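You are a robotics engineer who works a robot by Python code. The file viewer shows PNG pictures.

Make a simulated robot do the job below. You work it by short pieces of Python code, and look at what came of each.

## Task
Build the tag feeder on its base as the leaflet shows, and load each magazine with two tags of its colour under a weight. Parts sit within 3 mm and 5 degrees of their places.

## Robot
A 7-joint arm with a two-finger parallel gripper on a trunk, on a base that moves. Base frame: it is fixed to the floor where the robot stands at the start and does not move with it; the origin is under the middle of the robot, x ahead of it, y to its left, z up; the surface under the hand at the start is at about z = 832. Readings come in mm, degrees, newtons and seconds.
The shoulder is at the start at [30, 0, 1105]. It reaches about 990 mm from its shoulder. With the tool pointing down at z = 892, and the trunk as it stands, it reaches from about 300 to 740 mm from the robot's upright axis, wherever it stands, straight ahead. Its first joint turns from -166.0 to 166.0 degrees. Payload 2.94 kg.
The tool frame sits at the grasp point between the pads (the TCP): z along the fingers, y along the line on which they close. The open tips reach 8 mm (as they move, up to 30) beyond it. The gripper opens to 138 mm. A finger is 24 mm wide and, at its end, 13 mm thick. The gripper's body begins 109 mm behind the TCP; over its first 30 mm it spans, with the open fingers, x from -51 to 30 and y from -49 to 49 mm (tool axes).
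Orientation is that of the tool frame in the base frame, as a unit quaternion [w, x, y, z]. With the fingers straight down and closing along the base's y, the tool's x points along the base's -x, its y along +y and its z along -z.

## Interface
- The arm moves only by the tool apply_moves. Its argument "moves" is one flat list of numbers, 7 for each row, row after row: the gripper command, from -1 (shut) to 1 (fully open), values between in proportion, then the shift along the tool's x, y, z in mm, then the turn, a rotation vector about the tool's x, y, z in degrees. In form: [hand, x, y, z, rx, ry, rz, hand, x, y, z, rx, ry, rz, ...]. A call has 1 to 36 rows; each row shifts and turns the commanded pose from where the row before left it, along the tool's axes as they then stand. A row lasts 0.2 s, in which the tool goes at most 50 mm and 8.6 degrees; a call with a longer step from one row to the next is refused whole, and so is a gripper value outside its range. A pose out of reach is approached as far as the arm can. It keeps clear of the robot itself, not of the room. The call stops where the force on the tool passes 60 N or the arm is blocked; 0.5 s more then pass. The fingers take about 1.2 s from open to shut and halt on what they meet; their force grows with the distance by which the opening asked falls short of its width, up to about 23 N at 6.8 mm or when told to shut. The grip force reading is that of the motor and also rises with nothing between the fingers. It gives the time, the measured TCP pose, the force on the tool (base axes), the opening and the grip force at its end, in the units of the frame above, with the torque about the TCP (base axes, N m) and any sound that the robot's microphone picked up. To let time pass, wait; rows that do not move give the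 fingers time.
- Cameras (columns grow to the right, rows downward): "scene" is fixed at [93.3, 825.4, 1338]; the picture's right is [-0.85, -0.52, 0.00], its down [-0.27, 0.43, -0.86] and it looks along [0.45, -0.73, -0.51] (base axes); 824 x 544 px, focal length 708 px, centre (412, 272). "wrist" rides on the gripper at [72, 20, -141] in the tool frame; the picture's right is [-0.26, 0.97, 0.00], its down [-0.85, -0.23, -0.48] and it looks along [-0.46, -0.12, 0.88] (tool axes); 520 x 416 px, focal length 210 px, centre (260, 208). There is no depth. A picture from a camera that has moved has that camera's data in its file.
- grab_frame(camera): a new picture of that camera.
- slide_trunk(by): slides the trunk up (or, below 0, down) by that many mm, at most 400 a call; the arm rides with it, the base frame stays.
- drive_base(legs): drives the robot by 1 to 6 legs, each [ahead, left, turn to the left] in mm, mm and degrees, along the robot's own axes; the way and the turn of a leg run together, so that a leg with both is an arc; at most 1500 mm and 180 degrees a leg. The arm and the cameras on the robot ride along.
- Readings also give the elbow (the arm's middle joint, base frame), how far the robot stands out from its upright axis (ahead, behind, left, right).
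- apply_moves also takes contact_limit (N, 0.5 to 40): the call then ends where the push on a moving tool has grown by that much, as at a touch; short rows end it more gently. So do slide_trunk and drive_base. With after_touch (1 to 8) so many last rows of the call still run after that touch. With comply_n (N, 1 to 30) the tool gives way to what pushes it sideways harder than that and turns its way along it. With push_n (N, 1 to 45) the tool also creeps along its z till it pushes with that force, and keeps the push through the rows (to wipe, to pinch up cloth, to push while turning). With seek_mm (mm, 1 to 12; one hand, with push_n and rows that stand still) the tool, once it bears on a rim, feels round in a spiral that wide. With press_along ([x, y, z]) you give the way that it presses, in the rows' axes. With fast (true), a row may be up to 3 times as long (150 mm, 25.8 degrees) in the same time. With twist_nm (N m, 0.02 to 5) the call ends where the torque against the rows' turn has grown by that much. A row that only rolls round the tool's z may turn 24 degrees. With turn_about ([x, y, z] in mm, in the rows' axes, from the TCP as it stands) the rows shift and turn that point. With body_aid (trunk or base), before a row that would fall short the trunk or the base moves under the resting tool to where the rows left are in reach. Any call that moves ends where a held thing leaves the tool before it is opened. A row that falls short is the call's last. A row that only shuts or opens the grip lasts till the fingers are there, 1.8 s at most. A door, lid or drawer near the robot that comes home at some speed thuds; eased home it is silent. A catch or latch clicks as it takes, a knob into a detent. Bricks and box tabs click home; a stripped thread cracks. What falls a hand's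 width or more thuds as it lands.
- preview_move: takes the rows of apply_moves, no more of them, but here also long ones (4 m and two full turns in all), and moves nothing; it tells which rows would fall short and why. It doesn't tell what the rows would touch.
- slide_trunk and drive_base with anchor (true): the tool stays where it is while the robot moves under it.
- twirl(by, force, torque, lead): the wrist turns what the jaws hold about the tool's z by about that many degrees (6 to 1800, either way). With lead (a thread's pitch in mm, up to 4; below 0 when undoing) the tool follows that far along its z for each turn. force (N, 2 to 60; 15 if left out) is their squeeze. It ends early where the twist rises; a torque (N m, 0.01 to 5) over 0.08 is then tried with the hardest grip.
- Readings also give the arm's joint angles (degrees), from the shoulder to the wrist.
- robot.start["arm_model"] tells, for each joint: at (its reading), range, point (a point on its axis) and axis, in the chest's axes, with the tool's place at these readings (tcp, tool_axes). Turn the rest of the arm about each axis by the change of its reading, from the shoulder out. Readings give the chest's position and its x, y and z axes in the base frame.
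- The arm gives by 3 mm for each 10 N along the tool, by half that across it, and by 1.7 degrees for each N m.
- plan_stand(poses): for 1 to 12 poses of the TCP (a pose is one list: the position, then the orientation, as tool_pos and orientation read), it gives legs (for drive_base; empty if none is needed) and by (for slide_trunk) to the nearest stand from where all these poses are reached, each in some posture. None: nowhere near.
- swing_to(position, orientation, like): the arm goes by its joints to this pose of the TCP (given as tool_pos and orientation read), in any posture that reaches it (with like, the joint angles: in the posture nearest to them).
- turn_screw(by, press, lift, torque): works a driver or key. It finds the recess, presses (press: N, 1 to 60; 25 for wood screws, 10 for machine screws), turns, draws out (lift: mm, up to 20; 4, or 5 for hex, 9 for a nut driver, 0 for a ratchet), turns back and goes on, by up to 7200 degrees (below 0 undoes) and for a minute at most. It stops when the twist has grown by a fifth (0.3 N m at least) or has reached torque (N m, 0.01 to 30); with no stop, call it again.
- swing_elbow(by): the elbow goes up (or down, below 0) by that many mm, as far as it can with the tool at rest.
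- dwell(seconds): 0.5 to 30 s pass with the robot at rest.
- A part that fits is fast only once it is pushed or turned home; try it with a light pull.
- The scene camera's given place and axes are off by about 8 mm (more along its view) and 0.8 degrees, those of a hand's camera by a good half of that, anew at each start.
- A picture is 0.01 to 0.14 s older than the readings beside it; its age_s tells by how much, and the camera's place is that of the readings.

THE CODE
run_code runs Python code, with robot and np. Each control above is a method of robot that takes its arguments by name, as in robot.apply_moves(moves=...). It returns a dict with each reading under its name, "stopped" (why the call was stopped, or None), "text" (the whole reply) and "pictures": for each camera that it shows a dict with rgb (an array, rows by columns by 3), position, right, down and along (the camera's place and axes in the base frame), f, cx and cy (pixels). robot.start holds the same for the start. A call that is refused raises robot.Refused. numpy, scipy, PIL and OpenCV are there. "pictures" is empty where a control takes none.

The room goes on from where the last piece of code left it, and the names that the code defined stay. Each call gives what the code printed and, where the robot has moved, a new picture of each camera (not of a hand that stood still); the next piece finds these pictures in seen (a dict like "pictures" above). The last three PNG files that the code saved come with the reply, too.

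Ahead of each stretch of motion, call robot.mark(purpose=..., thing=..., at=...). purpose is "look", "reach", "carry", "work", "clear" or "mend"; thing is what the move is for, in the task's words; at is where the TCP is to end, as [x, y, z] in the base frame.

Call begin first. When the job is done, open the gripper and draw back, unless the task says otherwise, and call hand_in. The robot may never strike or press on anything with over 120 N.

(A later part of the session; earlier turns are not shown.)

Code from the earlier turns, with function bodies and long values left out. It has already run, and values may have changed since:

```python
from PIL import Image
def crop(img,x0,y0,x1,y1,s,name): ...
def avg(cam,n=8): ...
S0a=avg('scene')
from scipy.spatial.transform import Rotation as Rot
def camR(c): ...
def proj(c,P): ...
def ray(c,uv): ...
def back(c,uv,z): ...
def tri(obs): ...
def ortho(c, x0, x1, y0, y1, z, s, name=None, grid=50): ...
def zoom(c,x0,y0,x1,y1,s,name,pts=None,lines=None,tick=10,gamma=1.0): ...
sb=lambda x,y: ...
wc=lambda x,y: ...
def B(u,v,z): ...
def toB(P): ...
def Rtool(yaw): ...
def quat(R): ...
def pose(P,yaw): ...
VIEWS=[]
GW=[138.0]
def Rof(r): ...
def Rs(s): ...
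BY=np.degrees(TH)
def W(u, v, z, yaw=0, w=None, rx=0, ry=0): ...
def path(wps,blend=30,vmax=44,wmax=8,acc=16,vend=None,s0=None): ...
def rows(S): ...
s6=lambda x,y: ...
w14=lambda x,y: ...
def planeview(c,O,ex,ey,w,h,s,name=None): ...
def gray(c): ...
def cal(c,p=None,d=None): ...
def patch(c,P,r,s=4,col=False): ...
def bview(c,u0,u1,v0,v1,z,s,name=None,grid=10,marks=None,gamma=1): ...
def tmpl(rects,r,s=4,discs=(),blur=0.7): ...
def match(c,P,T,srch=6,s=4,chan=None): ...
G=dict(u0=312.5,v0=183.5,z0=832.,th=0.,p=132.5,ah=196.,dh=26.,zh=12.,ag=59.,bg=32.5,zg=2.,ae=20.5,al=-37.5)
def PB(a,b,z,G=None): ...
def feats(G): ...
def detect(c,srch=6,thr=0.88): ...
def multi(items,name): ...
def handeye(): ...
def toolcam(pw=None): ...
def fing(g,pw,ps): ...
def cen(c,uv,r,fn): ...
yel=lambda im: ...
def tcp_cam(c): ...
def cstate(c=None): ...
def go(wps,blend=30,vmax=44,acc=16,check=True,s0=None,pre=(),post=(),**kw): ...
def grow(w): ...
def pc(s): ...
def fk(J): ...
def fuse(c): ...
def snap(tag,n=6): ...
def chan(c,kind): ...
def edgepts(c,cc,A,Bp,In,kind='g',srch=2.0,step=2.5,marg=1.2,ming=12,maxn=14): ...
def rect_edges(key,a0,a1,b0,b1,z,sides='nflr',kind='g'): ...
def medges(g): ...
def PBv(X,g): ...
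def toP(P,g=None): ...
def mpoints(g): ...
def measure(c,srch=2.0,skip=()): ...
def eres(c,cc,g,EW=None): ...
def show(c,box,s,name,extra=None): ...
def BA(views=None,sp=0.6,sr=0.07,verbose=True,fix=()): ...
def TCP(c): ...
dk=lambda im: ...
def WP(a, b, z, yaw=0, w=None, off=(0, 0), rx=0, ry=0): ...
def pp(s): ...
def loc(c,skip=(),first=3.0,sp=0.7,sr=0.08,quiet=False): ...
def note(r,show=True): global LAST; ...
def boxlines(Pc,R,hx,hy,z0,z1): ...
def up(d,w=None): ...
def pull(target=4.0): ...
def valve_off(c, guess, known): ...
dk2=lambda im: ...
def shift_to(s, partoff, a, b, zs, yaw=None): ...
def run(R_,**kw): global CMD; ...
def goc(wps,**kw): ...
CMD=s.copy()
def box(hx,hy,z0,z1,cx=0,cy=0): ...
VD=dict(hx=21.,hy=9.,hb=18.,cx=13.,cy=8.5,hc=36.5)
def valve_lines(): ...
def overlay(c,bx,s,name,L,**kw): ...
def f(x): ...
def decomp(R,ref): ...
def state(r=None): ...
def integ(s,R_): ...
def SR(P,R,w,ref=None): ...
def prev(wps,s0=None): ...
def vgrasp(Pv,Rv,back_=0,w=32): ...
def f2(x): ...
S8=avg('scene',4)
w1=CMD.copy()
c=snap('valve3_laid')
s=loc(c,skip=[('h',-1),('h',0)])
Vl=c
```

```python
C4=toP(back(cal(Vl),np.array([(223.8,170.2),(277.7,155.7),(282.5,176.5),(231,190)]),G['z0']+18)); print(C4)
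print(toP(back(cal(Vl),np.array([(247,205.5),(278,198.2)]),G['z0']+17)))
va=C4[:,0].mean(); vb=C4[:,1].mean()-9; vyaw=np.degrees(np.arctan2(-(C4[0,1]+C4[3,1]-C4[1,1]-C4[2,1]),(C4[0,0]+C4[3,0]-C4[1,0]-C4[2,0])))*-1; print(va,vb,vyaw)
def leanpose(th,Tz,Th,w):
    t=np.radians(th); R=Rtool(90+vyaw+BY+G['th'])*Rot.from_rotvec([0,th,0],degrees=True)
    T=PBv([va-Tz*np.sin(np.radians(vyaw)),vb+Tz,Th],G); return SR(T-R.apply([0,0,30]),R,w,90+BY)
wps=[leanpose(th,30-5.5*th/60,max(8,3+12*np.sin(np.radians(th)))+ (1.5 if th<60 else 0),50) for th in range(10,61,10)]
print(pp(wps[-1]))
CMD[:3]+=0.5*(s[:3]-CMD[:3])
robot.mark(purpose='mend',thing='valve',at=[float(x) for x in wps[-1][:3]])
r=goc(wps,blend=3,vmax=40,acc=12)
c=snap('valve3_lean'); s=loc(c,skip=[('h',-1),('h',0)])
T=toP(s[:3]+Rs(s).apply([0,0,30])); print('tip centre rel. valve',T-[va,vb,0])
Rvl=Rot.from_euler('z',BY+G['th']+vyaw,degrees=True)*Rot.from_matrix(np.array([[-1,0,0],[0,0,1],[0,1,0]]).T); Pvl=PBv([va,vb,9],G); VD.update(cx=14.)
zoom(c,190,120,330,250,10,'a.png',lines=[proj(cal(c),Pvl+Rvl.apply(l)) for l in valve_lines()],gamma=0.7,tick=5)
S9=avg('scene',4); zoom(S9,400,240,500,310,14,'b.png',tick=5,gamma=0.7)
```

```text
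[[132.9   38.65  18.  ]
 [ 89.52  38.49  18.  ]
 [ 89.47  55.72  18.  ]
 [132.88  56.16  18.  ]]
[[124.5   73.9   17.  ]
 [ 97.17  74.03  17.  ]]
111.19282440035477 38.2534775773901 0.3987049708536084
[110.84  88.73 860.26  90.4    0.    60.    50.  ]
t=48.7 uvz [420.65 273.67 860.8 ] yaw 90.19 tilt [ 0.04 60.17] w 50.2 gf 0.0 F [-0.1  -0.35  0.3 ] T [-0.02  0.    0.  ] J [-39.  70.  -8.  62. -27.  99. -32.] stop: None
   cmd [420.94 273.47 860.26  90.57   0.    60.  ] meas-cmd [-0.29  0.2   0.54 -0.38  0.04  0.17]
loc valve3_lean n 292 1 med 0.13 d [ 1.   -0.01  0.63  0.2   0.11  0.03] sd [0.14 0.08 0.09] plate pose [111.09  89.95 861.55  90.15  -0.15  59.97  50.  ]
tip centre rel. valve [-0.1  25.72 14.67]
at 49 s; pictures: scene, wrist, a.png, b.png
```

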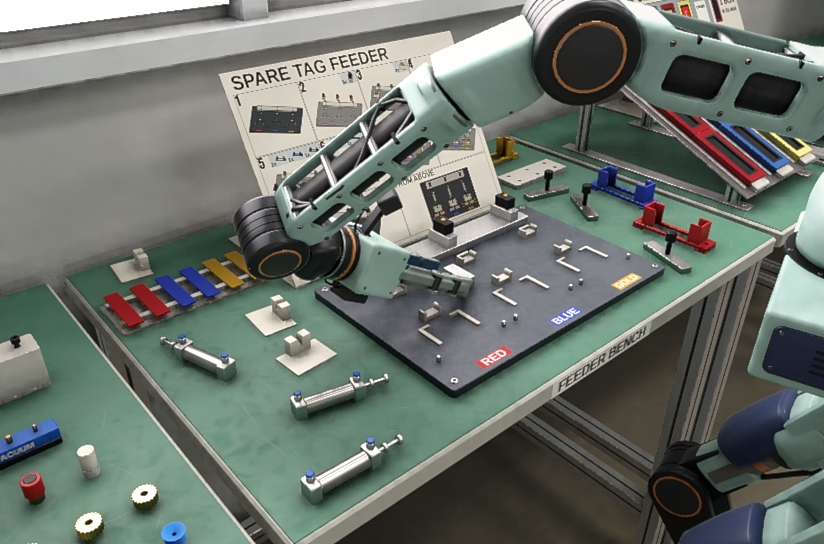

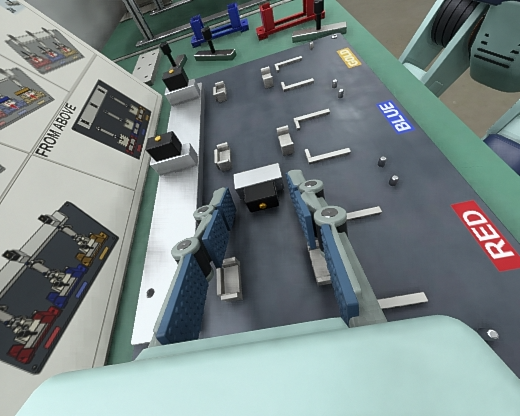

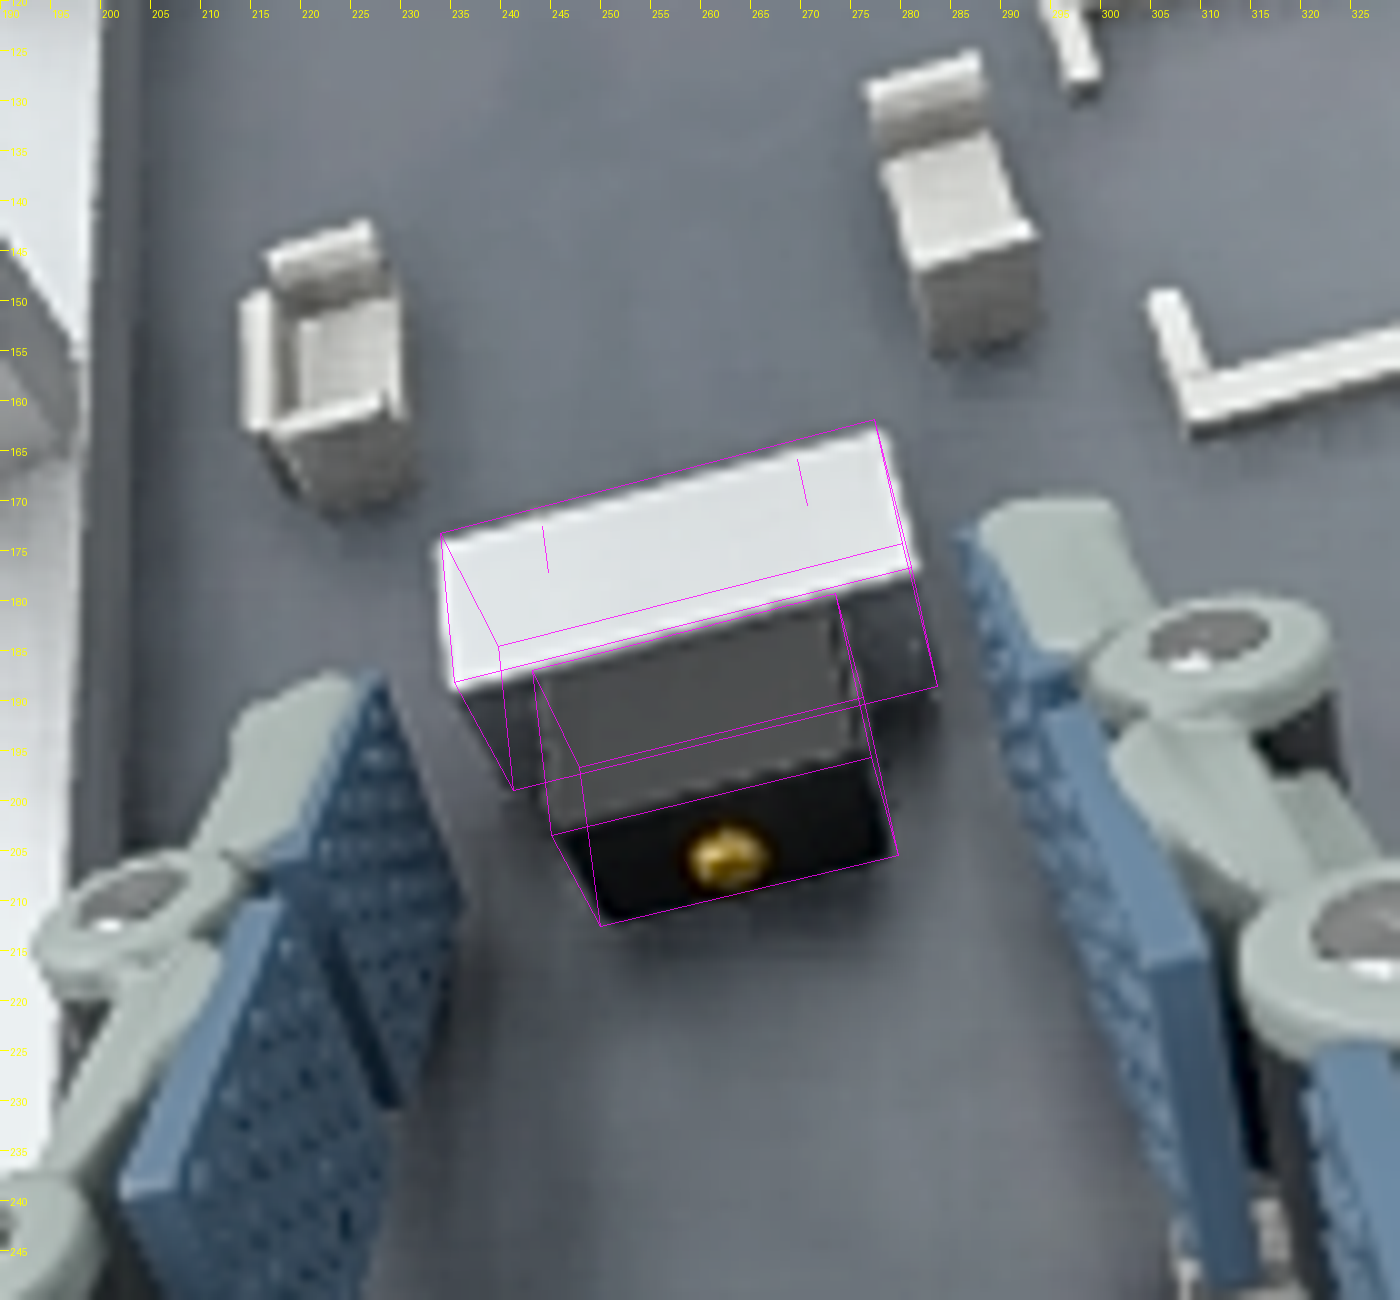

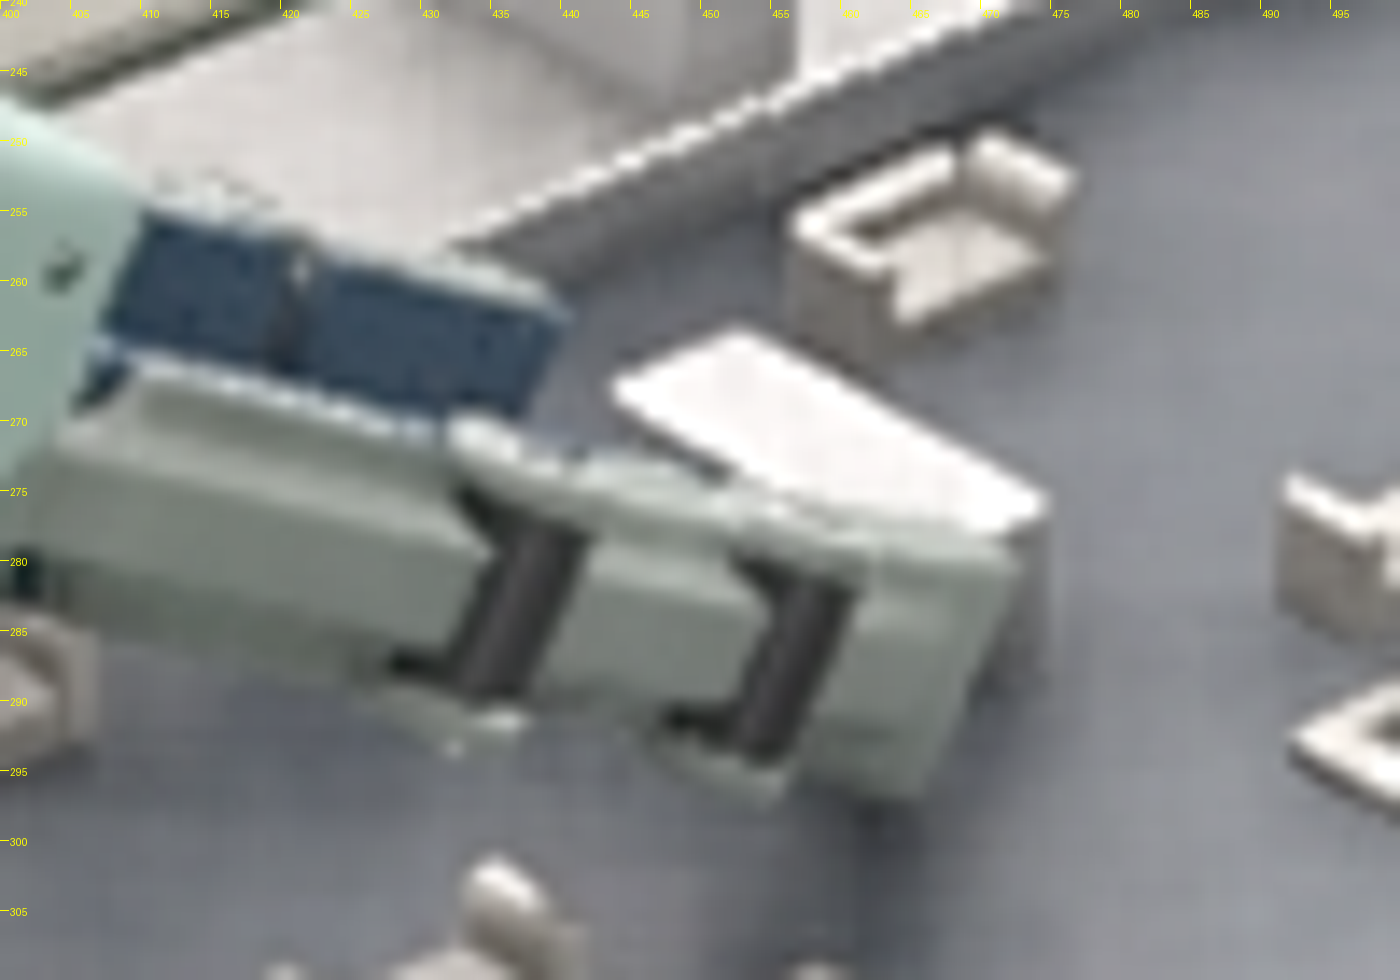

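```python
CMD[:3]=s[:3]
w1=leanpose(60,23.1,12.4,44); w1[3:6]=CMD[3:6]
r=goc([w1],vmax=4,acc=3,post=[grow(0),grow(0)])
c=snap('valve3_regrip'); s=loc(c,skip=[('h',-1),('h',0)]); Vr=c
T=toP(s[:3]+Rs(s).apply([0,0,30])); print('tip centre rel. valve',T-[va,vb,0])
VD.update(hx=21.7)
zoom(c,190,120,330,250,10,'a.png',lines=[proj(cal(c),Pvl+Rvl.apply(l)) for l in valve_lines()],gamma=0.7,tick=5)
```

```text
t=50.1 uvz [419.93 272.61 859.5 ] yaw 90.38 tilt [-0.13 60.26] w 28.2 gf 22.6 F [-0.73 -0.33  0.  ] T [-0.02 -0.01  0.03] J [-39.  69.  -8.  62. -27.  98. -32.] stop: None
    mean force [0.01, -0.22, 0.33]
   cmd [420.95 272.07 859.27  90.57  -0.    60.  ] meas-cmd [-1.02  0.54  0.23 -0.19 -0.13  0.26]
loc valve3_regrip n 284 1 med 0.12 d [ 1.04 -0.2   0.69  0.2   0.06  0.  ] sd [0.13 0.08 0.08] plate pose [109.87  88.12 860.02  90.24  -0.25  60.06   0.  ]
tip centre rel. valve [-1.32 23.87 13.18]
at 50 s; pictures: scene, wrist, a.png
```

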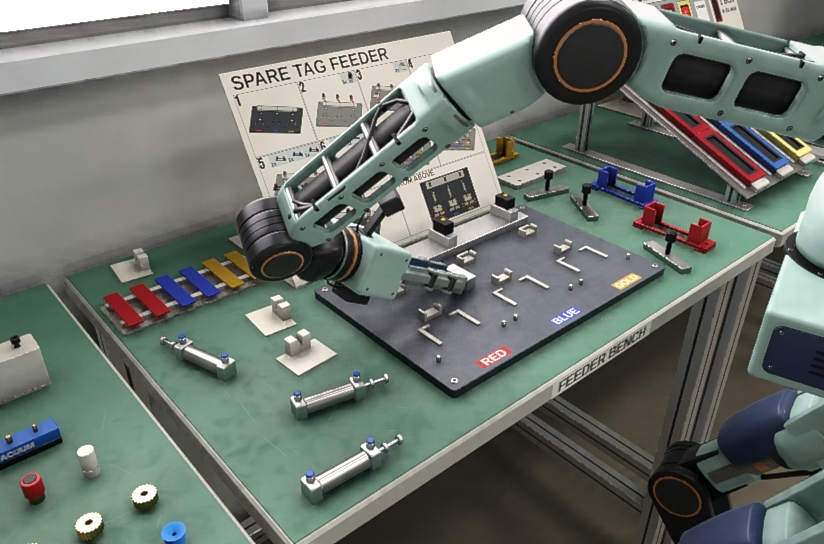

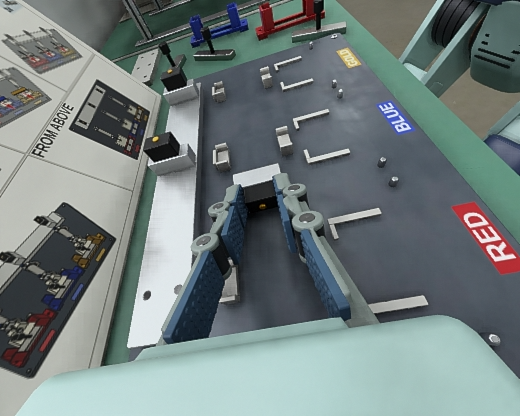

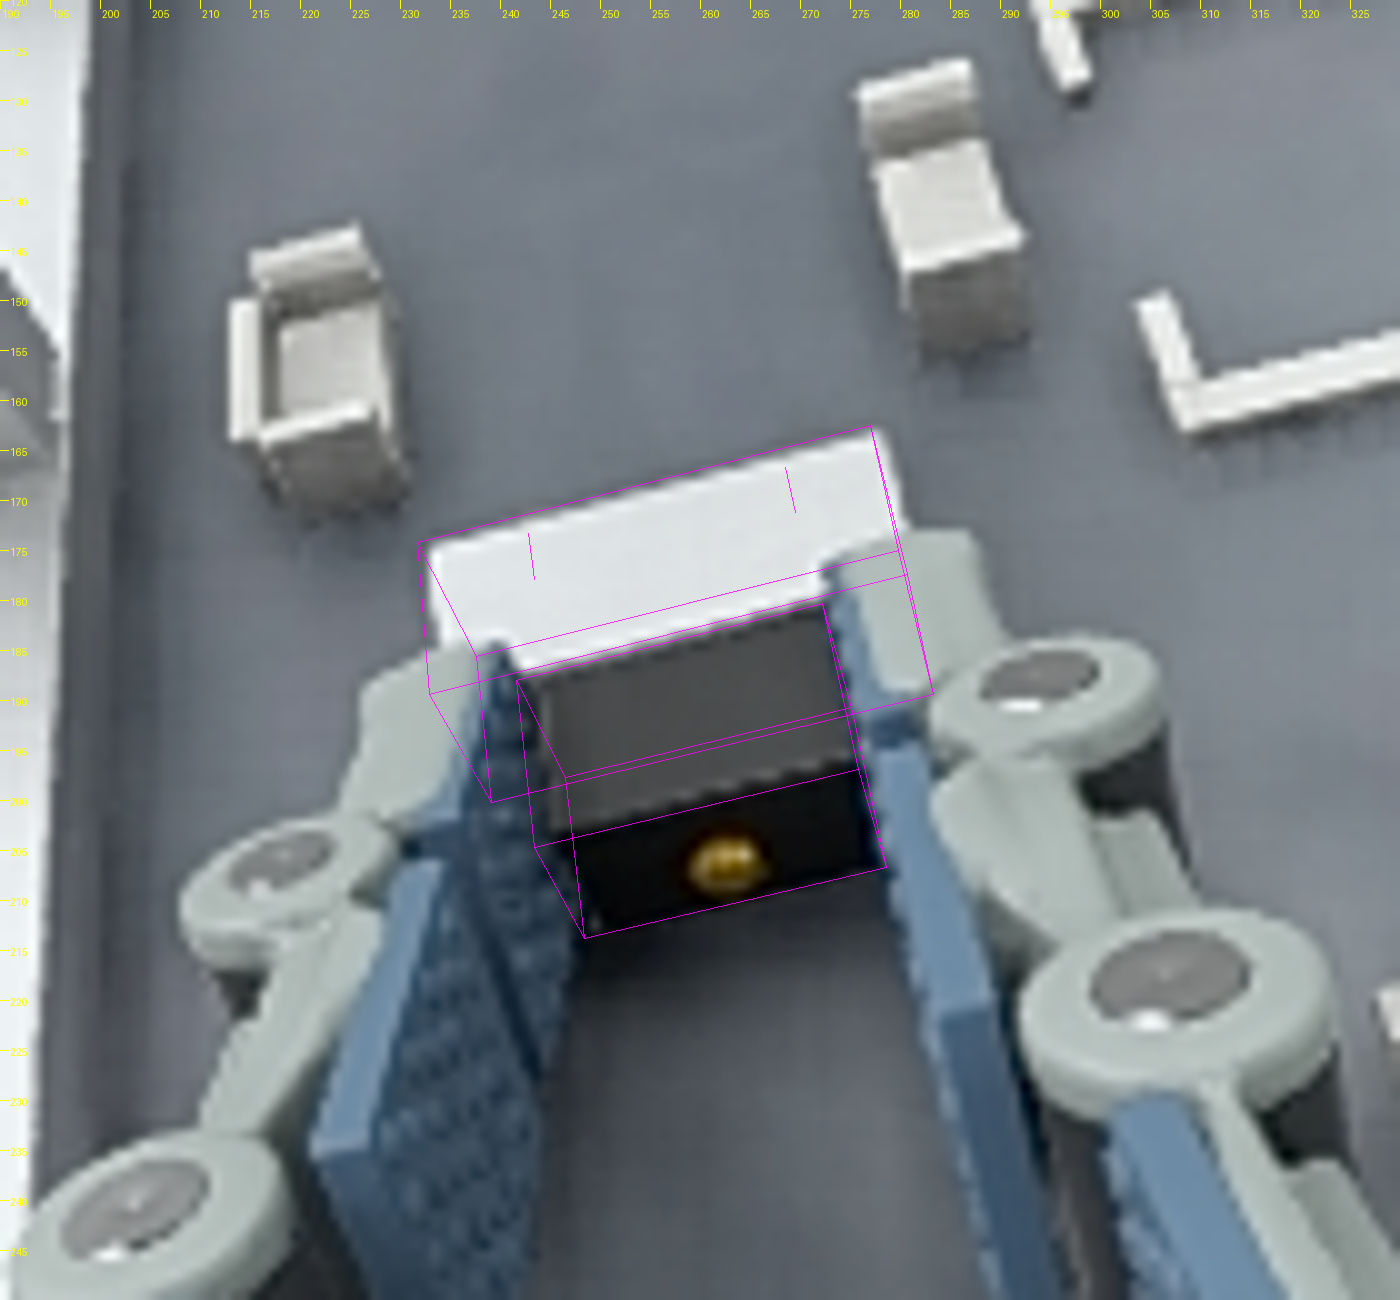

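```python
P,R=TCP(Vr); tipW=PBv([110.1,38.6-6,9],G); vo=R.inv().apply(tipW-P); print(vo); vo[1]=0
Rvl=Rot.from_euler('z',BY+G['th']+0.25,degrees=True)*Rot.from_matrix(np.array([[-1,0,0],[0,0,1],[0,1,0]]).T)
Rin=R.inv()*Rvl; print(Rin.as_matrix())
Rup=Rot.from_euler('z',BY+G['th']+180,degrees=True); Rt=Rup*Rin.inv(); print(decomp(Rt,90+BY)[0]-BY-G['th'],decomp(Rt,90+BY)[1:])
Rt=Rtool(90+BY+G['th'])*Rot.from_rotvec([0,decomp(Rt,90+BY)[2],0],degrees=True)
def vplace(h): return SR(PBv([G['ah'],G['p'],G['zh']+h],G)-Rt.apply(vo),Rt,0,90+BY)
print(pp(vplace(0)))
w1=CMD.copy(); w1[2]+=35; w1[5]=55
robot.mark(purpose='mend',thing='valve',at=[float(x) for x in vplace(-6)[:3]])
w2=vplace(30); 
r=goc([w1,w2,vplace(6)],blend=[15,14],vmax=34,acc=7)
c=snap('valve3_hover2'); s=loc(c,skip=[('h',-1),('h',0)]); print('pins',toP(s[:3]+Rs(s).apply(vo)))
def vl(s): 
    R=Rs(s); return [s[:3]+R.apply(vo+Rin.apply(l+[0,0,6])) for l in valve_lines()]
zoom(c,200,130,320,230,12,'a.png',lines=[proj(cal(c),l) for l in vl(s)],pts=[proj(cal(c),PBv(mpoints(G)['h',1,k],G)) for k in(-1,1)],gamma=0.8,tick=5)
S10=avg('scene',4); zoom(S10,345,225,410,285,18,'b.png',tick=5,gamma=0.8,lines=[proj(cal(S0a),l) for l in vl(s)],pts=[proj(cal(S0a),PBv(mpoints(G)['h',1,k],G)) for k in(-1,1)])
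```

```text
[11.11 -0.18 57.67]
[[-0.    0.87 -0.5 ]
 [ 1.    0.    0.  ]
 [ 0.   -0.5  -0.87]]
90.17079471343972 (np.float64(-0.13680865816031623), np.float64(-29.93620906832421))
[195.75 112.88 898.56  90.     0.   -29.94   0.  ]
t=54.1 uvz [504.76 296.52 903.6 ] yaw 90.04 tilt [ -0.12 -29.75] w 28.2 gf 22.1 F [ 0.15 -0.16 -1.1 ] T [ 0.02  0.04 -0.01] J [ 20.  39.  27. 102.  20.  35. -89.] stop: None
   cmd [505.77 297.87 904.56  90.17  -0.   -29.94] meas-cmd [-1.02 -1.35 -0.96 -0.13 -0.12  0.19]
loc valve3_hover2 n 95 0 med 0.11 d [ 0.69 -1.86 -0.32  0.03  0.07  0.03] sd [0.31 0.28 0.32] plate pose [195.43 109.77 903.55  89.83  -0.17 -29.81   0.  ]
pins [195.32 128.81  16.12]
at 54 s; pictures: scene, wrist, a.png, b.png
```

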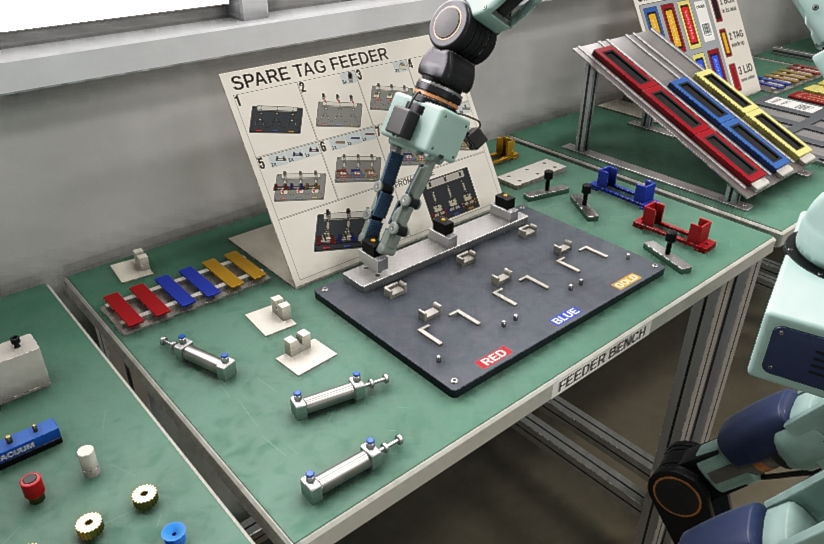

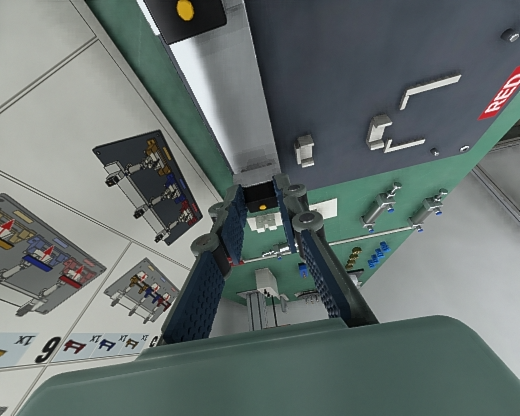

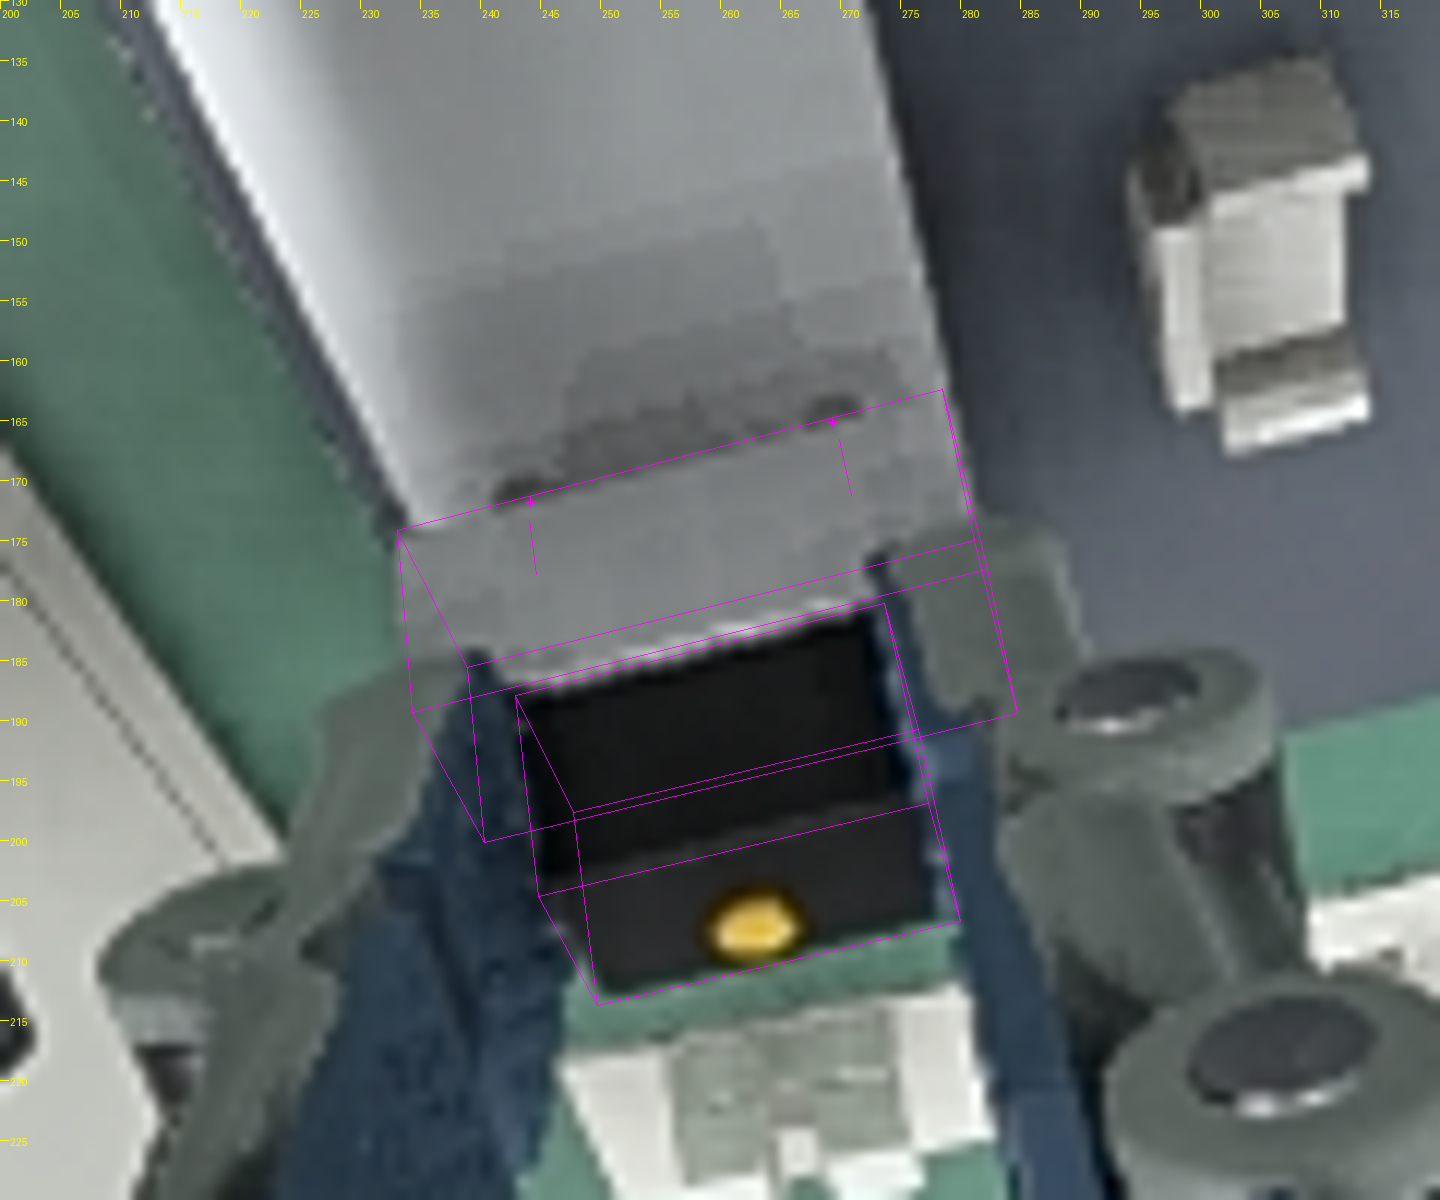

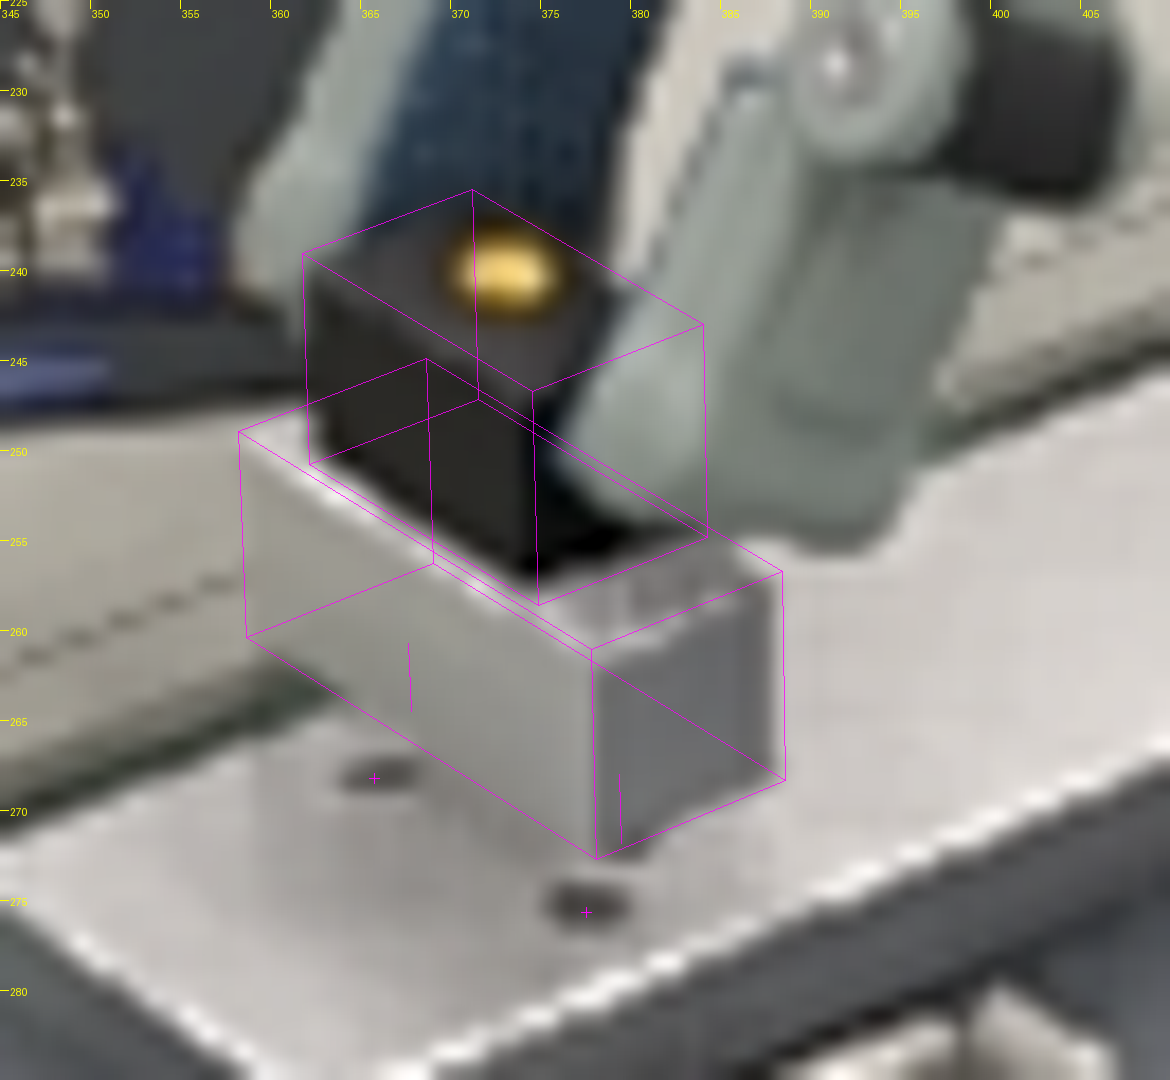

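```python
z0_=s[2]
wps=shift_to(s,vo,G['ah']-0.1,G['p']-0.3,[z0_-2,z0_-11])
r=go(wps,s0=s,blend=1,vmax=3,acc=2.5,contact_limit=9)
c=snap('valve3_set'); s=loc(c,skip=[('h',)]); print('pins',toP(s[:3]+Rs(s).apply(vo)))
S10=avg('scene',4); zoom(S10,345,225,410,285,18,'b.png',tick=5,gamma=0.8,lines=[proj(cal(S0a),l) for l in vl(s)],pts=[proj(cal(S0a),PBv(mpoints(G)['h',1,k],G)) for k in(-1,1)])
```

```text
shift [0.32 2.93]
t=55.9 uvz [506.59 299.71 898.  ] yaw 90.45 tilt [  0.05 -30.42] w 28.2 gf 22.7 F [-0.91  0.24 -0.3 ] T [0.02 0.04 0.07] J [ 20.  40.  28. 102.  21.  34. -89.] stop: stopped in row 6: the force on the tool changed by as much as was asked; the commanded pose now lies on the row's line, as far along as the tool got
   cmd [506.12 300.82 898.3   90.17  -0.   -29.94] meas-cmd [ 0.47 -1.12 -0.3   0.27  0.05 -0.49]
loc valve3_set n 95 0 med 0.10 d [ 0.08 -0.86 -0.02  0.01  0.16  0.05] sd [0.32 0.28 0.3 ] plate pose [196.   113.14 898.23  90.2   -0.15 -30.35   0.  ]
pins [195.78 132.68  10.97]
at 56 s; pictures: scene, wrist, b.png
```

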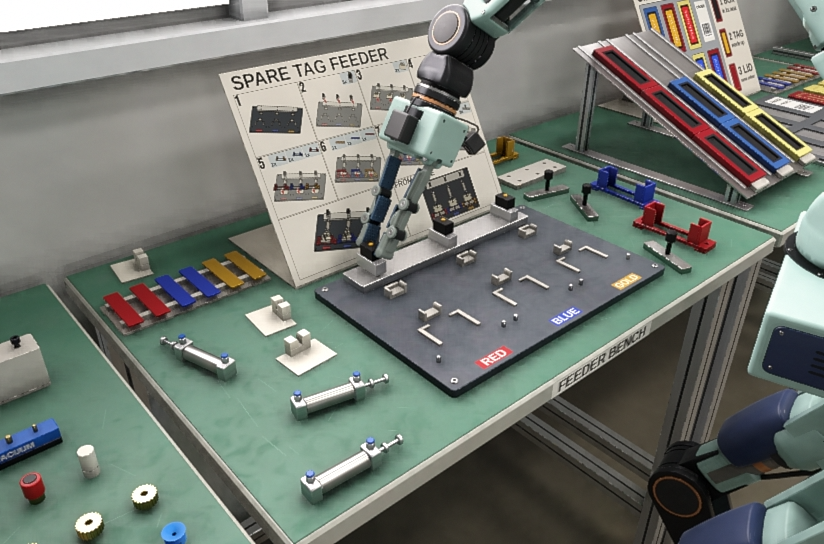

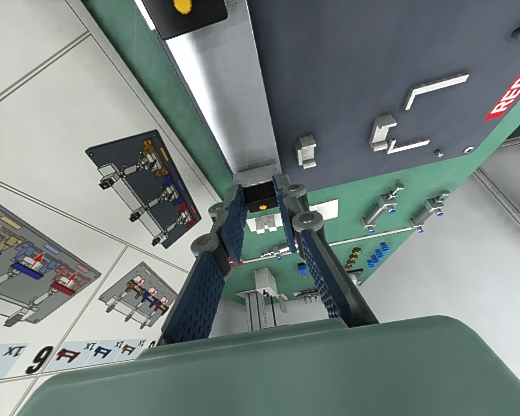

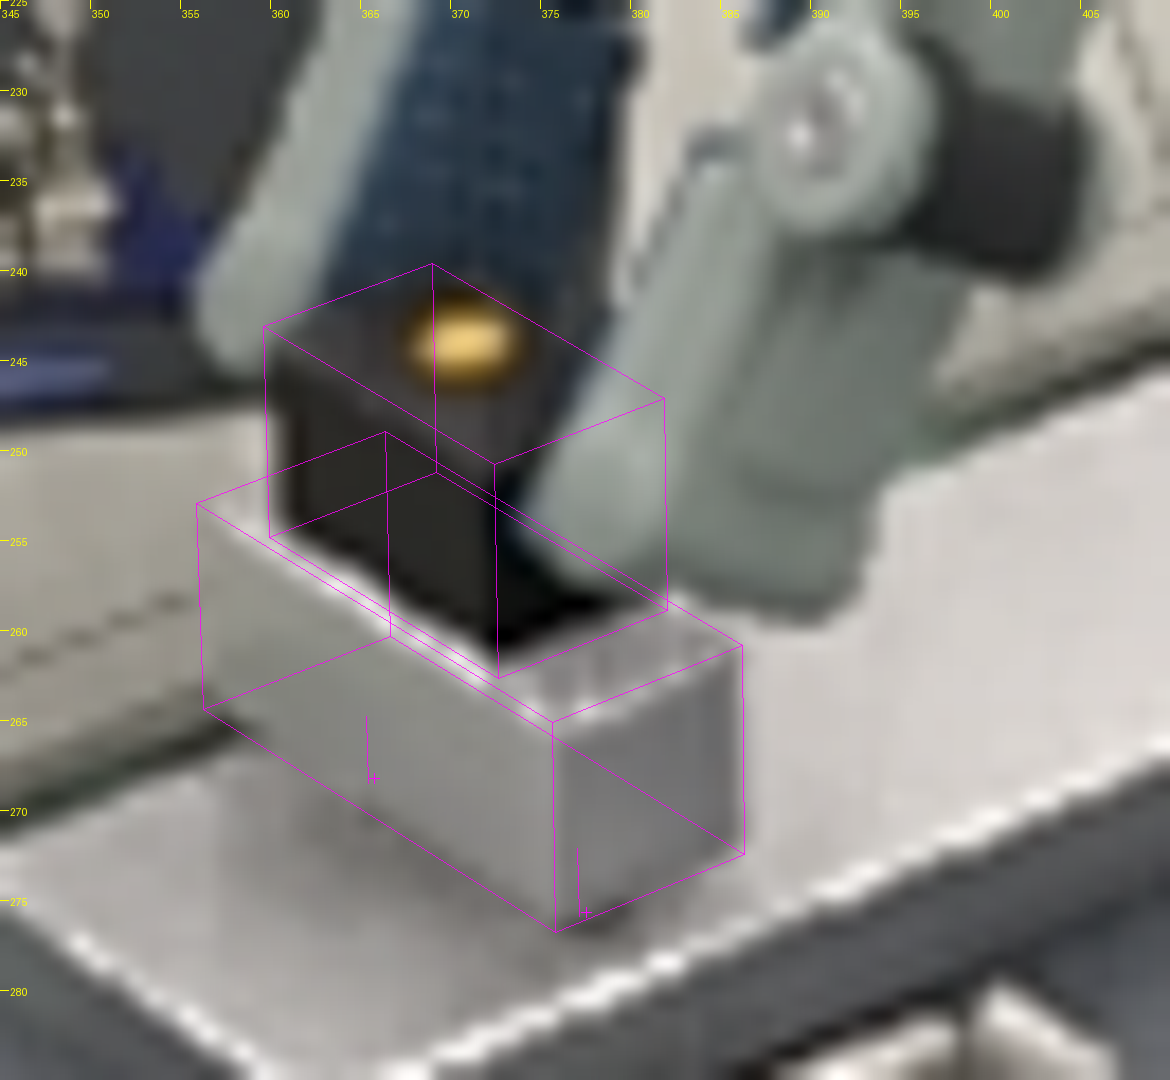

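```python
z0_=s[2]
wps=shift_to(s,vo,G['ah'],G['p']-0.35,[z0_+0.2,z0_-6])
r=go(wps,s0=s,blend=0.3,vmax=2,acc=2,contact_limit=9)
c=snap('valve3_set2'); s=loc(c,skip=[('h',)]); print('pins',toP(s[:3]+Rs(s).apply(vo)),cen(c,(263,207),6,yel))
S10=avg('scene',4); zoom(S10,345,225,410,285,18,'b.png',tick=5,gamma=0.8,lines=[proj(cal(S0a),l) for l in vl(s)],pts=[proj(cal(S0a),PBv(mpoints(G)['h',1,k],G)) for k in(-1,1)])
```

```text
shift [-0.02 -1.  ]
t=57.5 uvz [504.9  299.08 897.5 ] yaw 90.45 tilt [  0.14 -30.36] w 28.2 gf 23.1 F [-0.64 -0.3  -1.7 ] T [-0.01 -0.    0.07] J [ 20.  40.  28. 102.  20.  34. -89.] stop: stopped in row 5: the force on the tool changed by as much as was asked; the commanded pose now lies on the row's line, as far along as the tool got
   cmd [506.11 299.78 897.8   90.17  -0.   -29.94] meas-cmd [-1.21 -0.7  -0.3   0.27  0.14 -0.42]
loc valve3_set2 n 95 0 med 0.12 d [ 0.5  -0.62 -0.38  0.02  0.19  0.03] sd [0.32 0.28 0.32] plate pose [195.91 113.16 896.94  90.15  -0.1  -30.26   0.  ]
pins [195.76 132.62   9.66] [263.07 207.44]
at 57 s; pictures: scene, wrist, b.png
```

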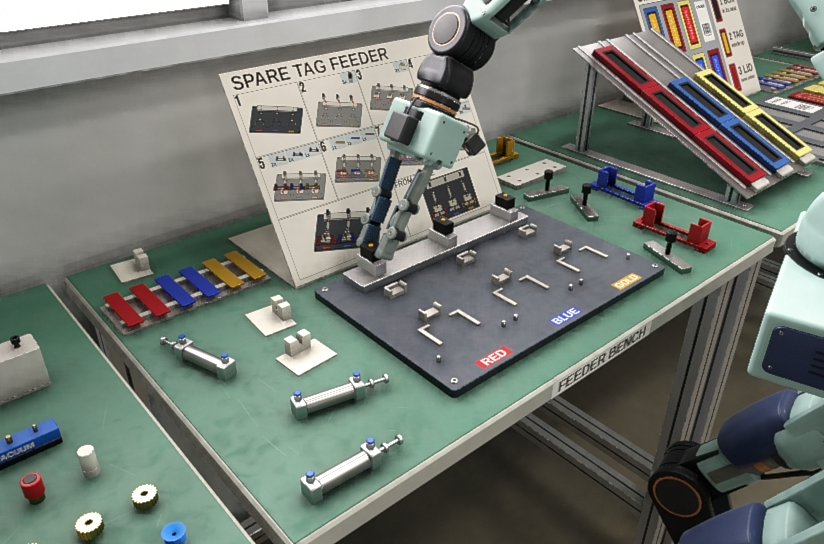

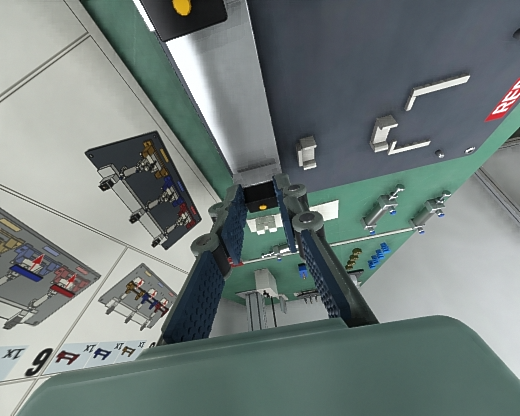

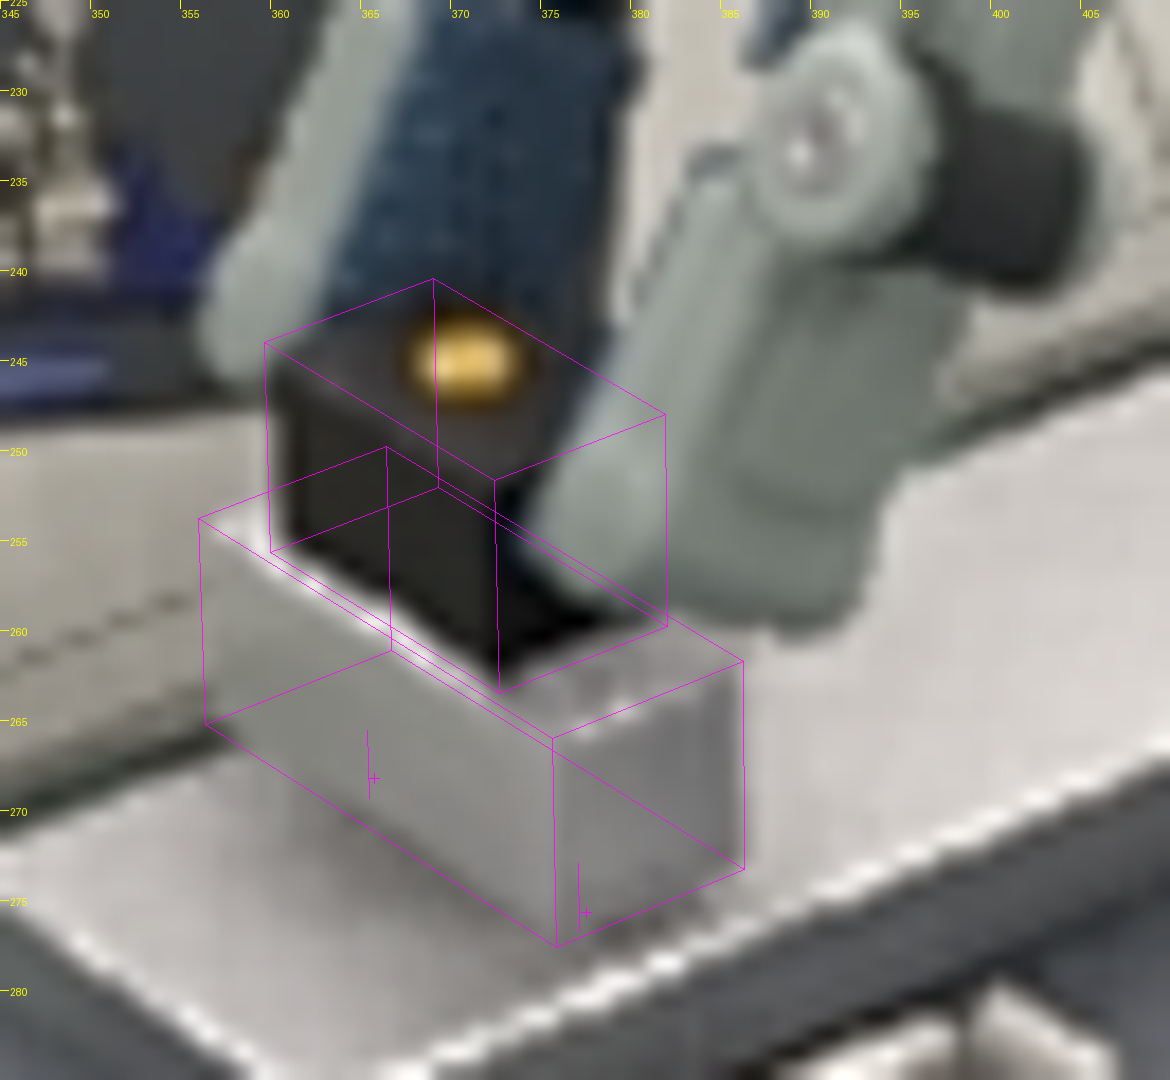

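```python
dn=Rs(CMD).inv().apply([0,0,-1]); print(dn)
robot.mark(purpose='work',thing='valve',at=[float(x) for x in vplace(-6)[:3]])
r=run([grow(0)]*4,push_n=20,press_along=[float(x) for x in dn])
c=snap('valve3_push'); s=loc(c,skip=[('h',)]); print('pins',toP(s[:3]+Rs(s).apply(vo)),cen(c,(263,207),6,yel))
S10=avg('scene',4); zoom(S10,345,225,410,285,18,'b.png',tick=5,gamma=0.8,lines=[proj(cal(S0a),l) for l in vl(s)],pts=[proj(cal(S0a),PBv(mpoints(G)['h',1,k],G)) for k in(-1,1)])
```

```text
[ 0.5  -0.    0.87]
t=58.5 uvz [504.93 298.98 892.7 ] yaw 90.02 tilt [  0.33 -30.57] w 28.2 gf 23.1 F [-1.41  0.82 15.1 ] T [0.37 0.07 0.08] J [ 21.  41.  28. 102.  21.  33. -90.] stop: None
    mean force [0.21, 1.21, 9.67]
    heard snap
   cmd [506.11 299.78 885.31  90.17  -0.   -29.94] meas-cmd [-1.18 -0.8   7.39 -0.15  0.33 -0.63]
loc valve3_push n 95 0 med 0.12 d [ 0.47 -1.45 -0.41  0.05  0.12  0.03] sd [0.33 0.29 0.33] plate pose [195.86 112.39 892.73  89.84   0.17 -30.62   0.  ]
pins [196.09 132.2    5.57] [263.03 207.48]
at 59 s; pictures: scene, wrist, b.png
```

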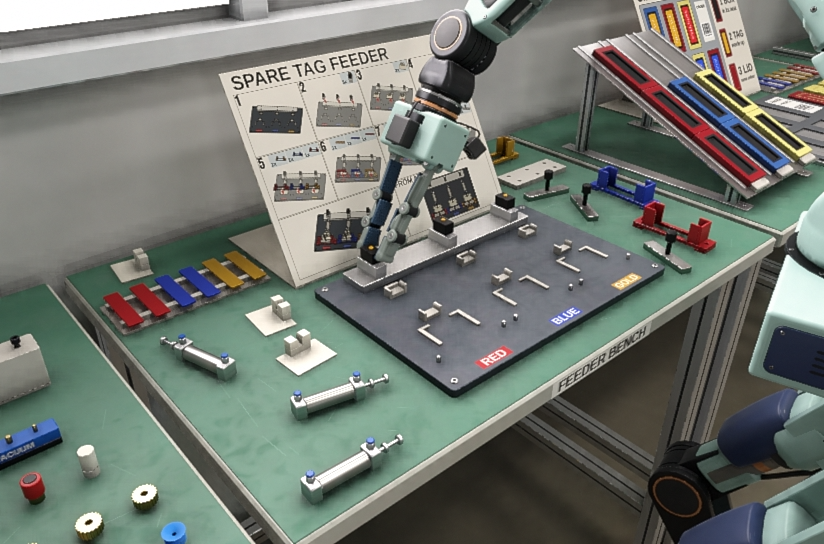

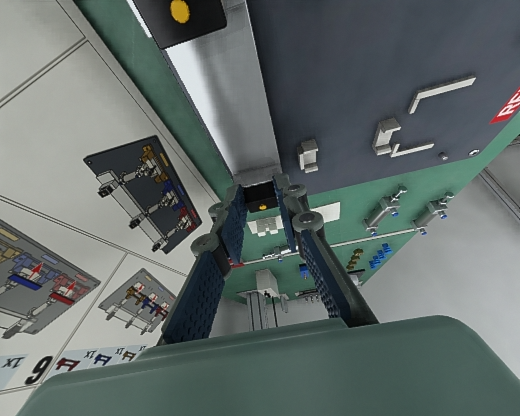

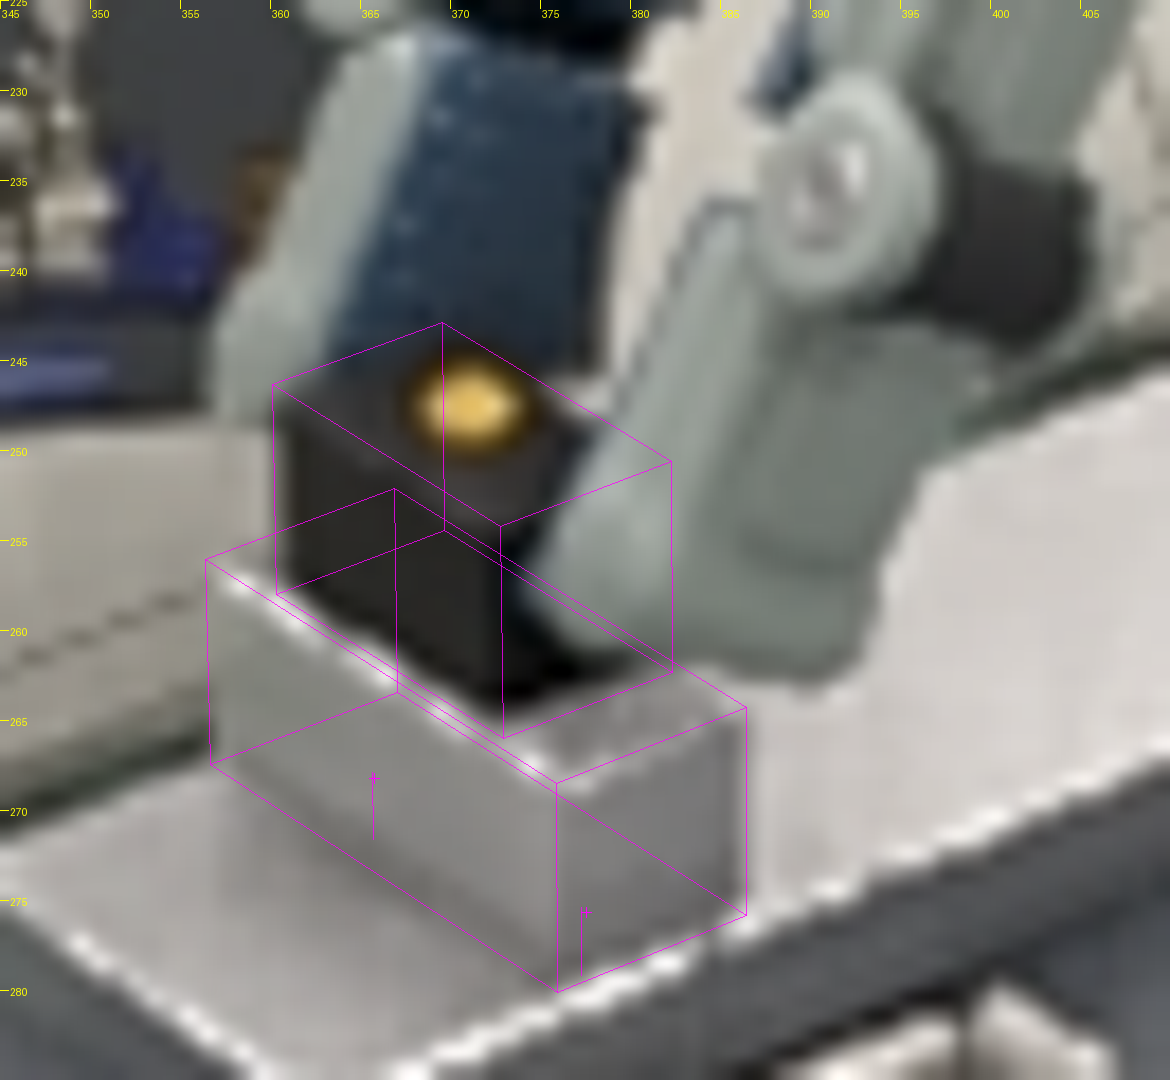

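```python
def upw(d): return [GW[0]/69-1,*Rs(CMD).inv().apply([0,0,d]),0,0,0]
r=run([upw(4.3),upw(4.3)])
c=snap('valve3_pull'); s=loc(c,skip=[('h',)]); print('pins',toP(s[:3]+Rs(s).apply(vo)))
ZT=822.
bview(S0a,220,800,380,660,ZT+2,2.6,'a.png',20); bview(VIEWS[0],220,800,380,660,ZT+2,2.6,'b.png',20)
I=Image.new('RGB',(1456,1508)); I.paste(Image.open('a.png'),(0,0)); I.paste(Image.open('b.png'),(728,0)); I.save('c.png')
import os; os.remove('a.png'); os.remove('b.png')
multi([(S0a,105,240,160,290,10,dict(tick=5)),(S0a,243,288,303,342,9,dict(tick=5)),(S0a,273,325,340,380,8,dict(tick=5))],'d.png')
```

```text
t=59.4 uvz [505.2  299.48 892.9 ] yaw 90.11 tilt [  0.01 -30.1 ] w 28.2 gf 22.7 F [-3.33  1.27  0.4 ] T [ 0.14 -0.07  0.04] J [ 20.  41.  28. 102.  20.  34. -89.] stop: None
   cmd [506.11 299.78 893.91  90.17  -0.   -29.94] meas-cmd [-0.91 -0.29 -1.01 -0.06  0.01 -0.17]
loc valve3_pull n 96 0 med 0.10 d [ 0.83 -1.83 -0.24  0.04  0.1   0.03] sd [0.32 0.29 0.32] plate pose [196.16 112.9  892.82  89.95  -0.11 -30.14   0.  ]
pins [196.07 132.24   5.49]
at 59 s; pictures: scene, wrist, c.png, d.png
```

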